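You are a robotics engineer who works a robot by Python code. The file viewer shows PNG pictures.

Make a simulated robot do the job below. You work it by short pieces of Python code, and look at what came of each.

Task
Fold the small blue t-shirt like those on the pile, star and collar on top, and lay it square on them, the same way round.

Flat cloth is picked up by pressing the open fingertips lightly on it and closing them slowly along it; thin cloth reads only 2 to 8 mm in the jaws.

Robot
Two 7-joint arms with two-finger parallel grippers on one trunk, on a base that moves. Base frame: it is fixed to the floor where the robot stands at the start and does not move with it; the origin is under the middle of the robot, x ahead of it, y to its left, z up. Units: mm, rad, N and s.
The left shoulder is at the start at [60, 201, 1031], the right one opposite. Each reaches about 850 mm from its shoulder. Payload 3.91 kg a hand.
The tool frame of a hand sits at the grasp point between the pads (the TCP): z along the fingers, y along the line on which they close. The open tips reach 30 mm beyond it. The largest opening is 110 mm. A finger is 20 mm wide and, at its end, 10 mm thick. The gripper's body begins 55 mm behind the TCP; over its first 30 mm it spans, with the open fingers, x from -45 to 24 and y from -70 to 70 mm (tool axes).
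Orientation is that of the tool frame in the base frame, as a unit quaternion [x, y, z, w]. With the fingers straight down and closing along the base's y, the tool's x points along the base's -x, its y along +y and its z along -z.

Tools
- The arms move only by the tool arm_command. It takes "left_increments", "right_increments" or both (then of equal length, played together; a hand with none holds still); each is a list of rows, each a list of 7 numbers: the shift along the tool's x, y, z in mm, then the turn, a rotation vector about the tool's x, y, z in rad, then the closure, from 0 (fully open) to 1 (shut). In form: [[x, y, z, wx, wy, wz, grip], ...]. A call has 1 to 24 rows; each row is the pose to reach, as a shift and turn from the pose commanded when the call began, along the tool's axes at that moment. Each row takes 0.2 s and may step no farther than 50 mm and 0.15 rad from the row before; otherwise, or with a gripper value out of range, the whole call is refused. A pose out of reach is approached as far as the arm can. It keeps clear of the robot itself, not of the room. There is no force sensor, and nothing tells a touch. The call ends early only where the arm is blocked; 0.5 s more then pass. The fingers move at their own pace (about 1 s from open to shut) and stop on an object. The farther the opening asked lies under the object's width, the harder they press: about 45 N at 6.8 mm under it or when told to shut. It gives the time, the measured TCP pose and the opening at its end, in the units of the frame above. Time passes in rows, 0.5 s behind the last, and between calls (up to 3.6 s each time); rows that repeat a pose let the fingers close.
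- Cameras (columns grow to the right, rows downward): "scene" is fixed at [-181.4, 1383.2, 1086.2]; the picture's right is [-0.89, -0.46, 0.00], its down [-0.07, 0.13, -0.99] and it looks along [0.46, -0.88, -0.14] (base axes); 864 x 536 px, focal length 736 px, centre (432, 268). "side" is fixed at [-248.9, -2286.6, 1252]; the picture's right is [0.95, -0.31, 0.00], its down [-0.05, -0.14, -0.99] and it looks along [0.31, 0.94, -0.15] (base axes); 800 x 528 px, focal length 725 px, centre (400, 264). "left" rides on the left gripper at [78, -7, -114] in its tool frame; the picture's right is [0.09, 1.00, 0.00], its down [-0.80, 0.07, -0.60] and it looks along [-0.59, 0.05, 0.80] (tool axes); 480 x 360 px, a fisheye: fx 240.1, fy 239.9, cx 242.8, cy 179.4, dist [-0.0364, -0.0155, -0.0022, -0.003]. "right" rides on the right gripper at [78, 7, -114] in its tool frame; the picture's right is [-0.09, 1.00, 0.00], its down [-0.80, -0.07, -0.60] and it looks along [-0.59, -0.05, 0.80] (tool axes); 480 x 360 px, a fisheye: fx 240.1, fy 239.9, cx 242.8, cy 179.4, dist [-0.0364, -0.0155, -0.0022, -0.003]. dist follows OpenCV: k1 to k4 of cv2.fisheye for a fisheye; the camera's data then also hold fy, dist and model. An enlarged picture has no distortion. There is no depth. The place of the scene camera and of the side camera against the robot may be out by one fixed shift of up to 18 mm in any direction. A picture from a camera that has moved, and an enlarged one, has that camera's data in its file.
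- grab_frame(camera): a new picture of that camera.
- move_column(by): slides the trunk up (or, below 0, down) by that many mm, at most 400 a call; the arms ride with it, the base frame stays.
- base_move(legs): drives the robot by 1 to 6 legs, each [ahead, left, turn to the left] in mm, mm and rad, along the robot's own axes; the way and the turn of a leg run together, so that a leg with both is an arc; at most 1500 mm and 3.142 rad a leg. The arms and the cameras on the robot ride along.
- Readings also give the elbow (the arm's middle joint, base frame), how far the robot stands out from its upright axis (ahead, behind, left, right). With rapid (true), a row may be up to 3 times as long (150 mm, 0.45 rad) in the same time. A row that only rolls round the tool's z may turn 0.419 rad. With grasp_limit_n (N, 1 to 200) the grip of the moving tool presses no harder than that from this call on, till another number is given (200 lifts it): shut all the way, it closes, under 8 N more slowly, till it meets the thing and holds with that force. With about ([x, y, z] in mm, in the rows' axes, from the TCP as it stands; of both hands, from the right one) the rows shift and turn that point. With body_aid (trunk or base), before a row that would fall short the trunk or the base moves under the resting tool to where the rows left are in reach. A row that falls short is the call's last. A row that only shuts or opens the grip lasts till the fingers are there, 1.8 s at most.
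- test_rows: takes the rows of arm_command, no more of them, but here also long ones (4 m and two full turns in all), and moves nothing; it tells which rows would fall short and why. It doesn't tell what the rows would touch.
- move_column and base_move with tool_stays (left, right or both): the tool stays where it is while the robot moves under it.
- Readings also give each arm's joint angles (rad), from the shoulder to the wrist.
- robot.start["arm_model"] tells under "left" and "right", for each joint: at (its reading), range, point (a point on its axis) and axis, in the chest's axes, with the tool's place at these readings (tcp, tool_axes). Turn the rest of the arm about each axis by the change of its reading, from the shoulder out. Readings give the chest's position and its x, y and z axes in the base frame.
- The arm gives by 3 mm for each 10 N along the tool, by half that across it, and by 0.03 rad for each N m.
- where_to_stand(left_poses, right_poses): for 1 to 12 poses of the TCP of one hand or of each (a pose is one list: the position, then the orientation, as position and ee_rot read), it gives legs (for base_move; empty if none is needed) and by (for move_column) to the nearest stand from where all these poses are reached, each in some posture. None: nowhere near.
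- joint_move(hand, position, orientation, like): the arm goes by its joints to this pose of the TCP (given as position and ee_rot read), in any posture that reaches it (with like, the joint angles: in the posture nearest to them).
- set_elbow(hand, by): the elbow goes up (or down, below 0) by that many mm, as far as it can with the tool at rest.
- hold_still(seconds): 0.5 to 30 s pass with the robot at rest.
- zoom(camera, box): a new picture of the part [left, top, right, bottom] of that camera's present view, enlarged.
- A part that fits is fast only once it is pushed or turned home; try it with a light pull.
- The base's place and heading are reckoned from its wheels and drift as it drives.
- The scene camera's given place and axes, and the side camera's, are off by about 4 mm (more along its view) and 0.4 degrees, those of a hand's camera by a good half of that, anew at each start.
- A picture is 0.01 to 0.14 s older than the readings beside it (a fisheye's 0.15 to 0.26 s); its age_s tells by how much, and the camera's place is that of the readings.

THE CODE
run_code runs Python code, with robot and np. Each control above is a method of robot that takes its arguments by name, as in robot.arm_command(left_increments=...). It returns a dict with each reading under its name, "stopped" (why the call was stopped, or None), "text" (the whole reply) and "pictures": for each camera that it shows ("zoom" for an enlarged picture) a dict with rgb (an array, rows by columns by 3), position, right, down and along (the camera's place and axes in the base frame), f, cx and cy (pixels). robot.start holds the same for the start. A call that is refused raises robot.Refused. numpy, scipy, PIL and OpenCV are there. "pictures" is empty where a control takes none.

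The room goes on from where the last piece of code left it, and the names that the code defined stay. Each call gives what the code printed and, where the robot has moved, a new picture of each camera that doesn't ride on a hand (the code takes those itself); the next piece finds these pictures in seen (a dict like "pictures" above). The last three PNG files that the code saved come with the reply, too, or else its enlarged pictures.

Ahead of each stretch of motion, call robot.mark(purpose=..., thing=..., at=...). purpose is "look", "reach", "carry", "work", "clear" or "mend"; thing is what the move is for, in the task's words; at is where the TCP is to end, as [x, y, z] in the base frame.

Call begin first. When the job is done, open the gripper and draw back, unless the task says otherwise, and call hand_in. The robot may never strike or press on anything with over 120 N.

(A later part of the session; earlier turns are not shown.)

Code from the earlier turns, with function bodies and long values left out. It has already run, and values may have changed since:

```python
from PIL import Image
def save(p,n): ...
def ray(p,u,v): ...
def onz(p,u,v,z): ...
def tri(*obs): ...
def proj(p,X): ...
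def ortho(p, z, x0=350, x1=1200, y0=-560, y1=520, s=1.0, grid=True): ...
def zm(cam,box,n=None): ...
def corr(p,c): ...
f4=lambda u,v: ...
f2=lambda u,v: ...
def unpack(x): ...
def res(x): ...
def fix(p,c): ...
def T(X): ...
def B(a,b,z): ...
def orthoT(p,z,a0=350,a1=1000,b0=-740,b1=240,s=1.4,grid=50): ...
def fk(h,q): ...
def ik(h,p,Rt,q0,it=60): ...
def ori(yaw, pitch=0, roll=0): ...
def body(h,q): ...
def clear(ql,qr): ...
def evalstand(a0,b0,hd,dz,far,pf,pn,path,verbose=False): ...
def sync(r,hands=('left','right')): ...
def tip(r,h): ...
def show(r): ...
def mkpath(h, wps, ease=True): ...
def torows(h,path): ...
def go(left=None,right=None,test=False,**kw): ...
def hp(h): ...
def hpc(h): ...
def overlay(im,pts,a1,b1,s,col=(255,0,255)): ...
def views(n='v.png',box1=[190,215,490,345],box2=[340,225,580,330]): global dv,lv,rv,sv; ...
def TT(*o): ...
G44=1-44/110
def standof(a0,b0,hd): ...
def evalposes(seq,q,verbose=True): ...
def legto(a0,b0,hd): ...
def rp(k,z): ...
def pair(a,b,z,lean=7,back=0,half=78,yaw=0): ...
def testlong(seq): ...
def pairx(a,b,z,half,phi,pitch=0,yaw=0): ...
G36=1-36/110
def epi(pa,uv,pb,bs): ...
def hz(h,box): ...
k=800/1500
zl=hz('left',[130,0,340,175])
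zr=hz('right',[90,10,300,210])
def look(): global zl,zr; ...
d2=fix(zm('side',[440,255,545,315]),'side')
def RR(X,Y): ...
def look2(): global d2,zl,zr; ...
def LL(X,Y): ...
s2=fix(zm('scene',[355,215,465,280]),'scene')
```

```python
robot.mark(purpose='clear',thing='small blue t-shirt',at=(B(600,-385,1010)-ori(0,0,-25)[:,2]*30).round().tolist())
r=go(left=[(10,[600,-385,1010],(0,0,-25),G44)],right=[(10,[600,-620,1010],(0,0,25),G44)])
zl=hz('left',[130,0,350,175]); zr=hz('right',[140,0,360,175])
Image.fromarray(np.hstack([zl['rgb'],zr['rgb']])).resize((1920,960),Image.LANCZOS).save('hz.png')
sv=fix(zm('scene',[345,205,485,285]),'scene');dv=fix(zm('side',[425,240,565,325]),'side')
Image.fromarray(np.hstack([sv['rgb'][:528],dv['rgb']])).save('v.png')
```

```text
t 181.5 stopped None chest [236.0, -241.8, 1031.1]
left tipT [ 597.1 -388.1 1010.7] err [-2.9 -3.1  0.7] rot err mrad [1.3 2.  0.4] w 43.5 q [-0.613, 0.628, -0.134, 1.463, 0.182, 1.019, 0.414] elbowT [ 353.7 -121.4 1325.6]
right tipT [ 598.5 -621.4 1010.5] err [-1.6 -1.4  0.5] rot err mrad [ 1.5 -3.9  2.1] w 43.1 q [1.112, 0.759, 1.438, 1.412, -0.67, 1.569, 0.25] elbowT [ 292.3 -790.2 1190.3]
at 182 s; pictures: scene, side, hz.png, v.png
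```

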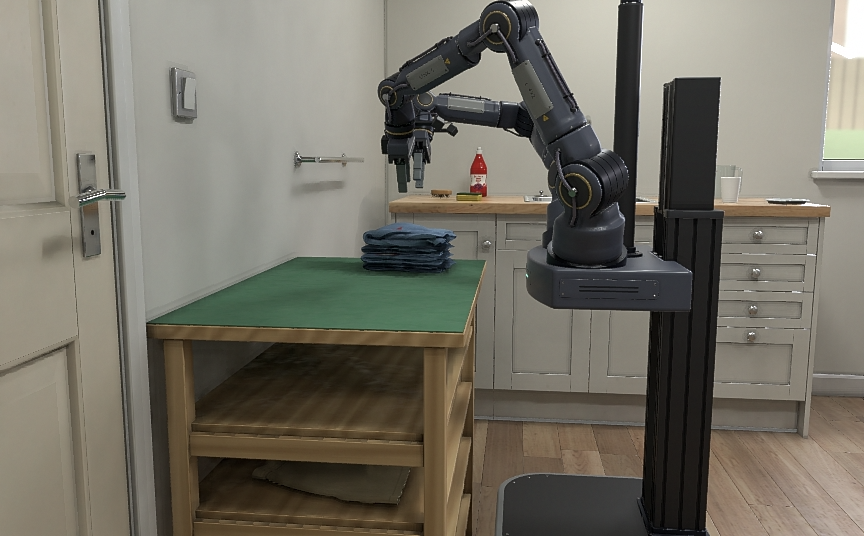

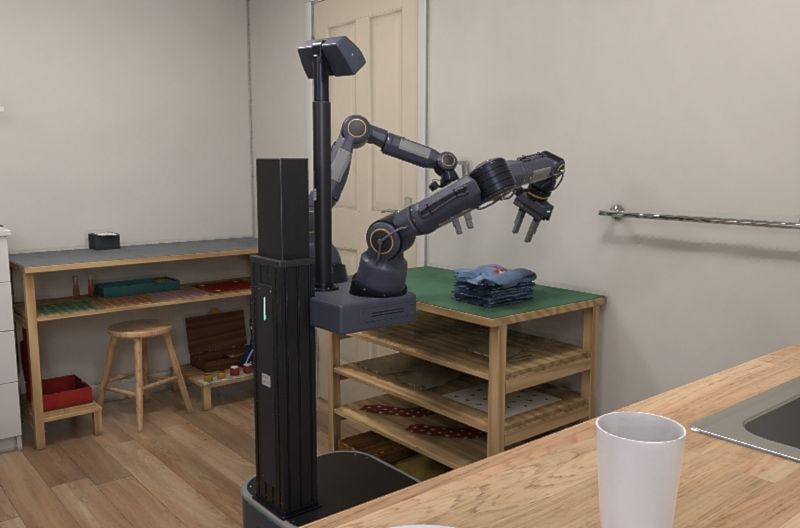

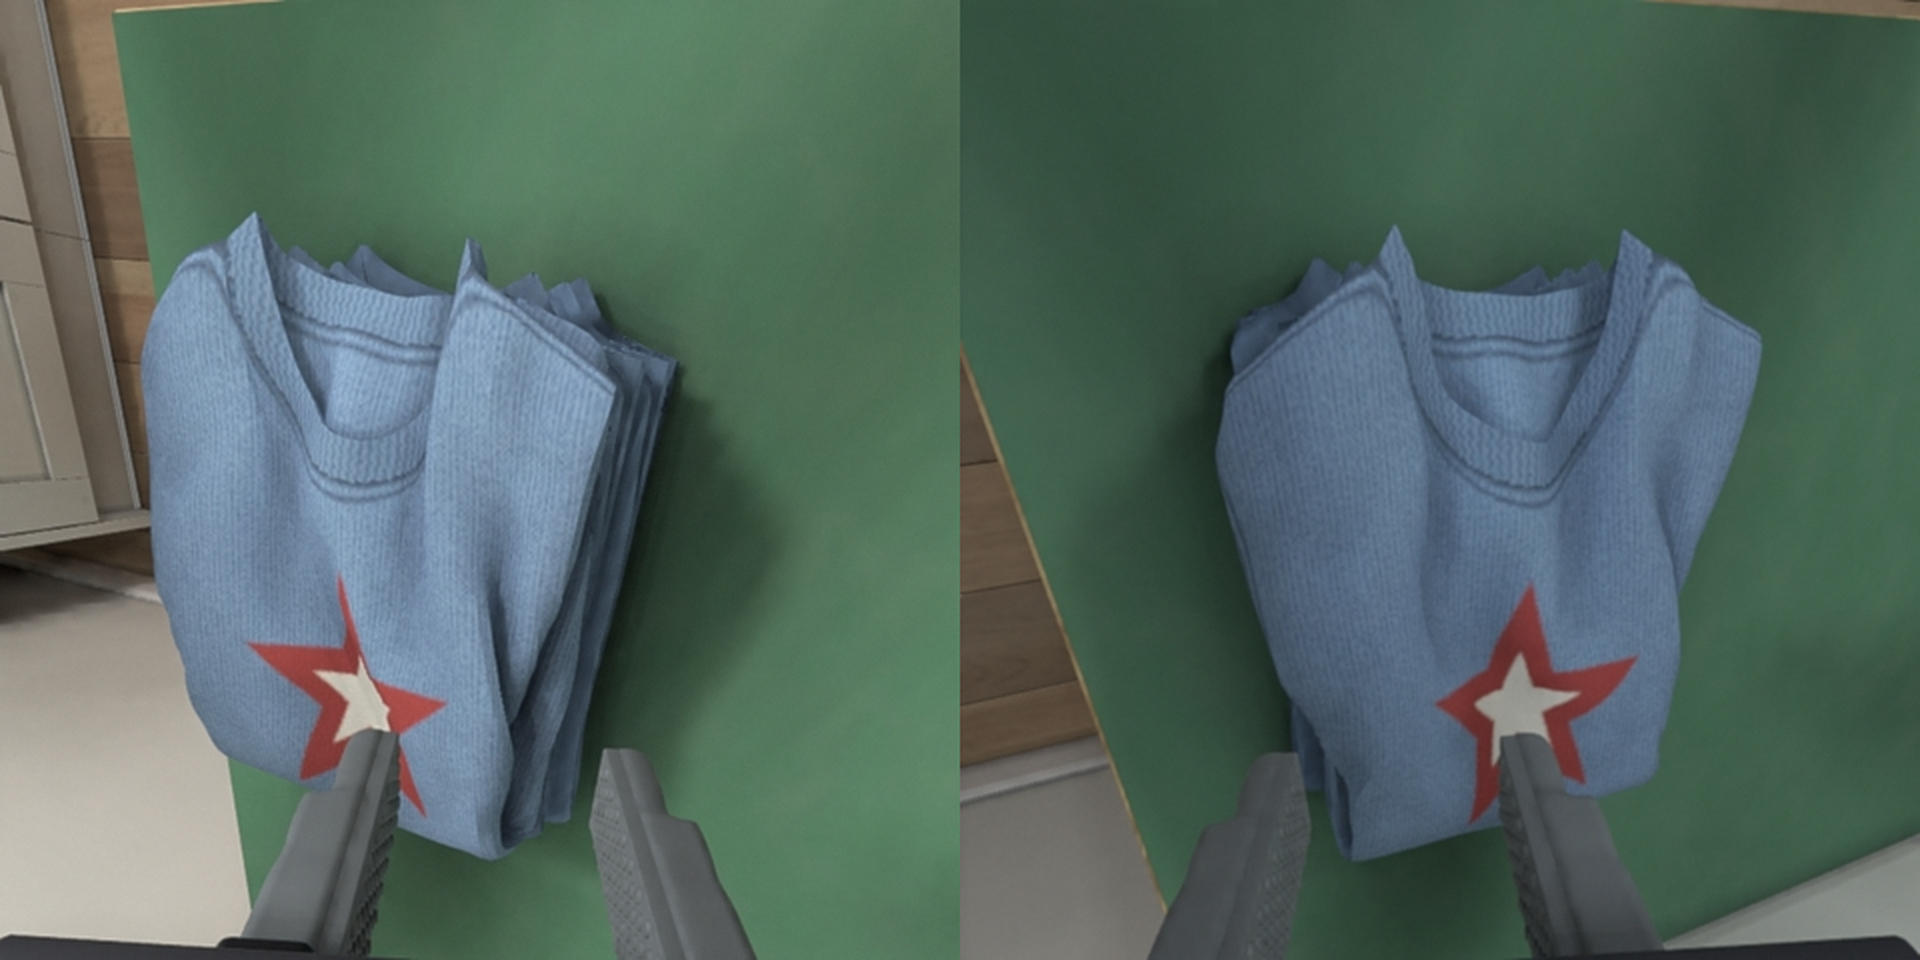

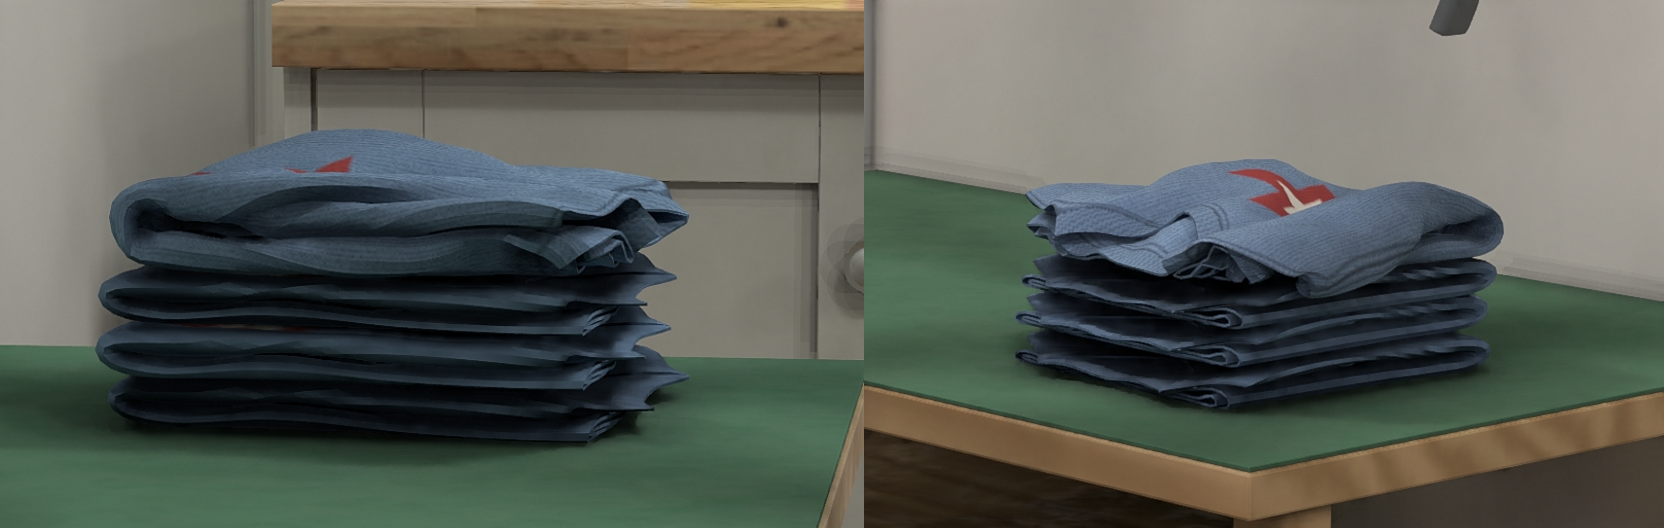

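```python
print('R hump',TT((sv,352,129),(dv,1402-864,183)),'L hump',TT((sv,330,174),(dv,1262-864,160)))
def Lp(X,Y): return (zl,X/2,Y/2)
def Rp(X,Y): return (zr,(X-960)/2,Y/2)
for n,l,r_ in [('collarR',(254,212),(1395,226)),('collarL',(470,238),(1624,230)),('Lsh',(615,388),(1760,337)),('apex',(339,574),(1532,582)),('starR',(247,643),(1436,704)),('starL',(446,704),(1637,657)),('footL',(427,820),(1586,786)),('footR',(301,781),(1470,824)),('neckfront',(365,500),(1525,503))]:
    print(n,TT(Lp(*l),Rp(*r_)))
print('fold L',TT(Lp(497,859),(sv,112,205)),'fold R',TT(Rp(1353,860),(dv,1502-864,228)))
print('R edge',[T(onz(*Rp(*p),z)).round() for p,z in [((1216,457),863),((1228,385),872),((1245,590),875),((1285,690),890)]])
```

```text
R hump (array([ 631.7, -582.9,  908.4]), [0.4, 0.4]) L hump (array([ 626.8, -483.6,  904.2]), [5.8, 5.8])
collarR (array([ 488.7, -550. ,  877.1]), [0.0, 0.0])
collarL (array([ 492.5, -464.5,  879.4]), [0.1, 0.1])
Lsh (array([ 526.1, -406.3,  892.2]), [0.0, 0.0])
apex (array([ 596.6, -508.2,  894.6]), [0.4, 0.4])
starR (array([ 633.7, -555.9,  899.5]), [0.2, 0.2])
starL (array([ 636.8, -454.6,  899.6]), [0.1, 0.1])
footL (array([ 703.2, -467.8,  888.2]), [0.2, 0.2])
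footR (array([ 700.8, -537.9,  892.5]), [0.5, 0.5])
neckfront (array([ 570.6, -503.7,  881.6]), [0.4, 0.4])
fold L (array([ 706.7, -428.1,  891.3]), [2.2, 2.2]) fold R (array([ 707.8, -592.1,  877.4]), [2.1, 2.1])
R edge [array([ 543., -616.,  863.]), array([ 523., -609.,  872.]), array([ 583., -618.,  875.]), array([ 617., -614.,  890.])]
at 182 s; pictures: none, as the robot has not moved
```

```python
robot.mark(purpose='clear',thing='small blue t-shirt',at=(B(530,-340,1060)-ori(0,0,-20)[:,2]*30).round().tolist())
r=go(left=[(7,[530,-340,1060],(0,0,-20),0.0)],right=[(7,[530,-665,1060],(0,0,20),0.0)])
zl=hz('left',[110,40,330,200]); zr=hz('right',[160,40,380,200])
Image.fromarray(np.hstack([zl['rgb'],zr['rgb']])).resize((1600,800),Image.LANCZOS).save('hz.png')
sv=fix(zm('scene',[345,205,485,285]),'scene');dv=fix(zm('side',[425,240,565,325]),'side')
Image.fromarray(np.hstack([sv['rgb'][:528],dv['rgb']])).save('v.png')
```

```text
t 183.5 stopped None chest [235.5, -241.8, 1031.0]
left tipT [ 529.1 -341.5 1060.4] err [-0.9 -1.5  0.4] rot err mrad [-1.1  2.3  3.2] w 109.8 q [-0.726, 0.382, -0.169, 1.627, 0.07, 1.138, 0.543] elbowT [ 286.1  -76.1 1355.1]
right tipT [ 527.7 -667.  1059.1] err [-2.5 -2.2 -1. ] rot err mrad [ 7.  -2.2 -3.1] w 110.1 q [1.421, 0.6, 1.653, 1.485, -0.6, 1.682, 0.169] elbowT [ 220.4 -784.5 1230.5]
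at 184 s; pictures: scene, side, hz.png, v.png
```

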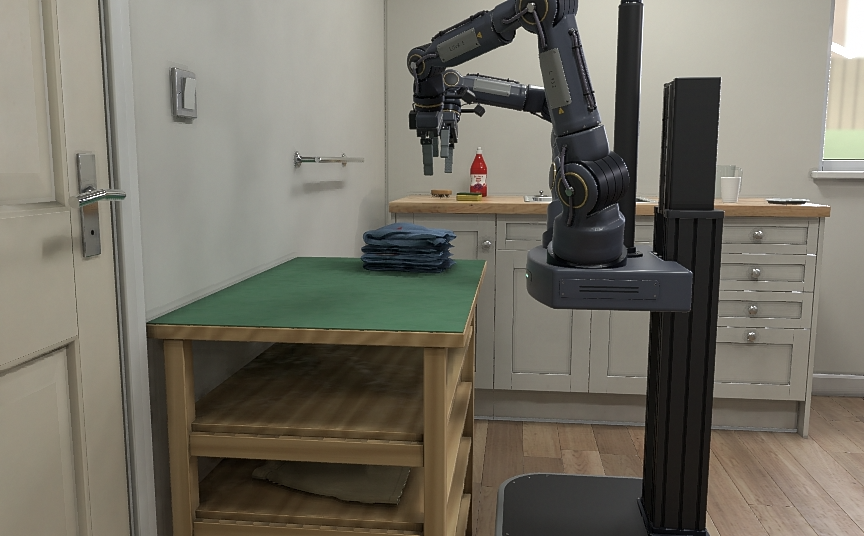

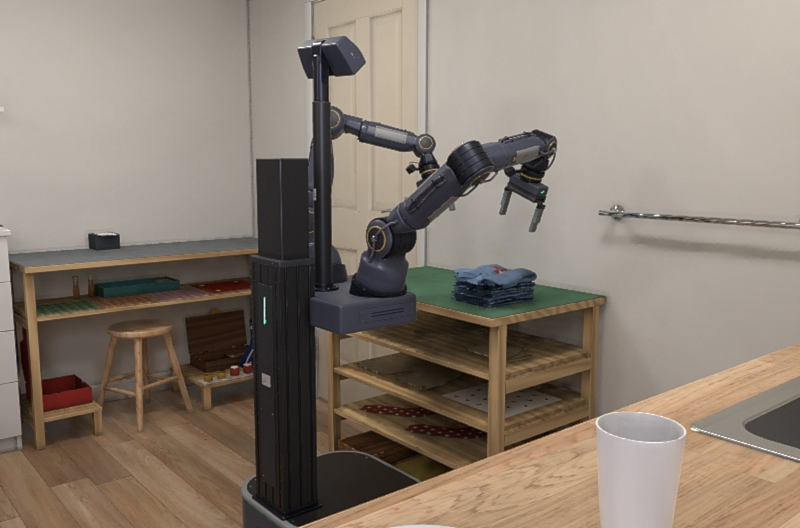

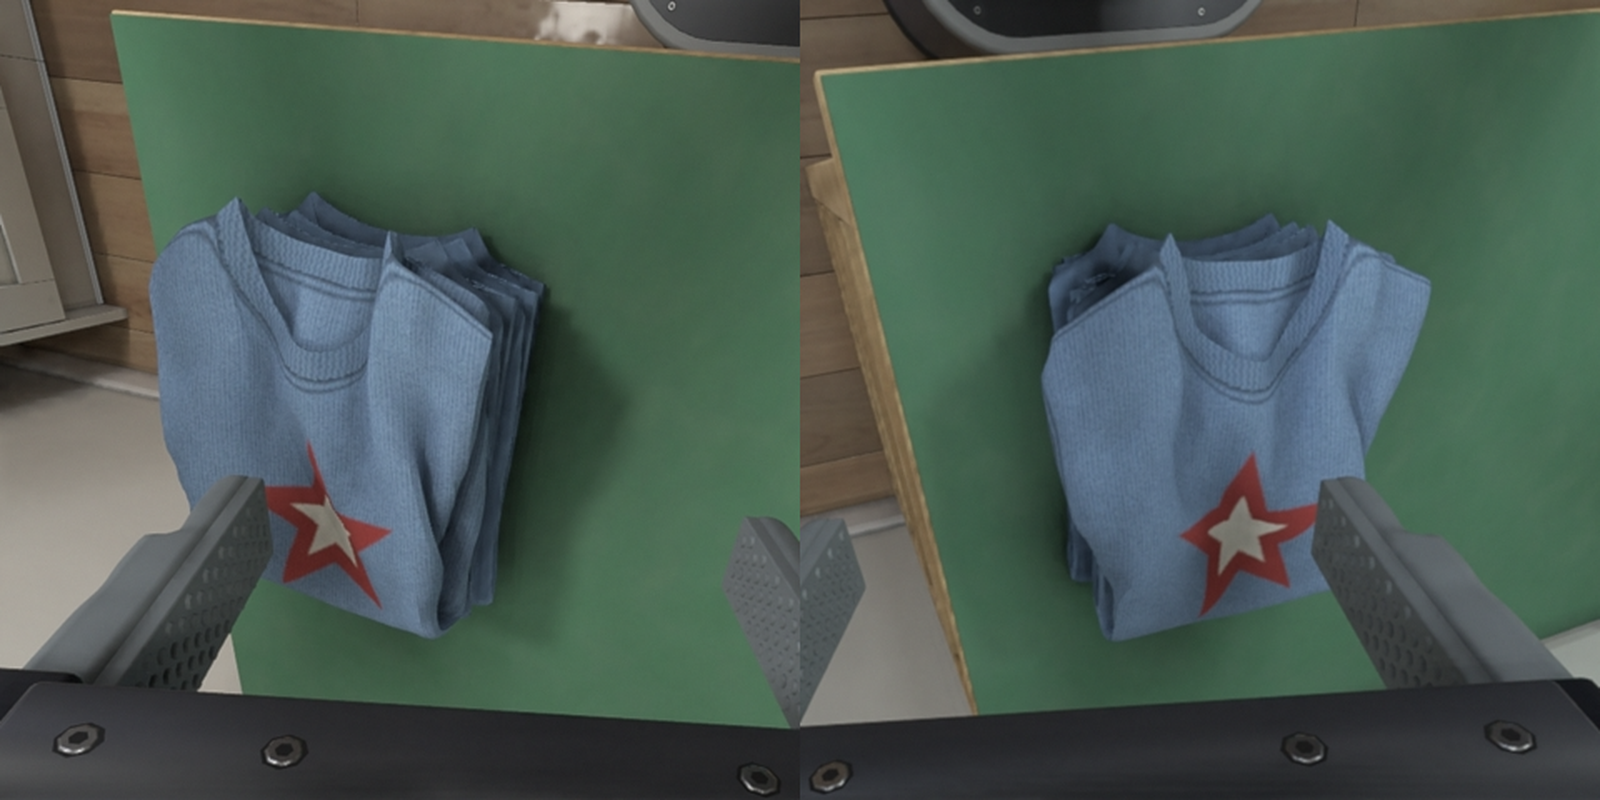

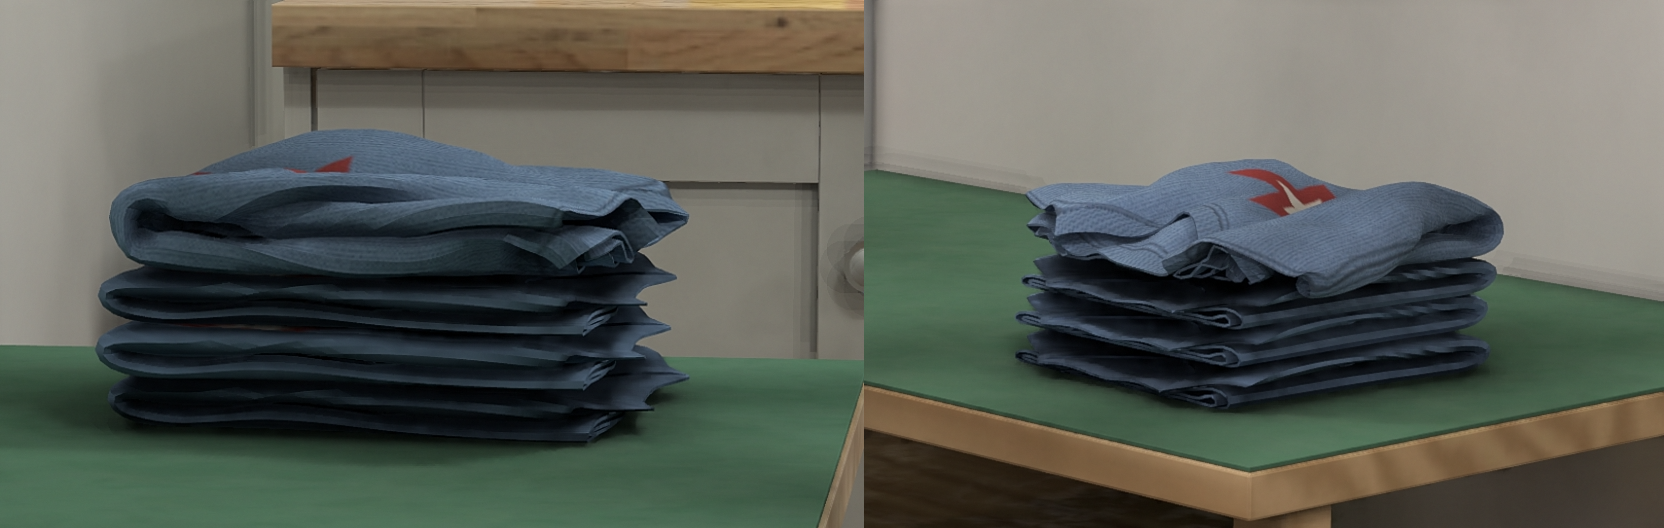

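Request:
hand_in()

```text
Handed in.
```

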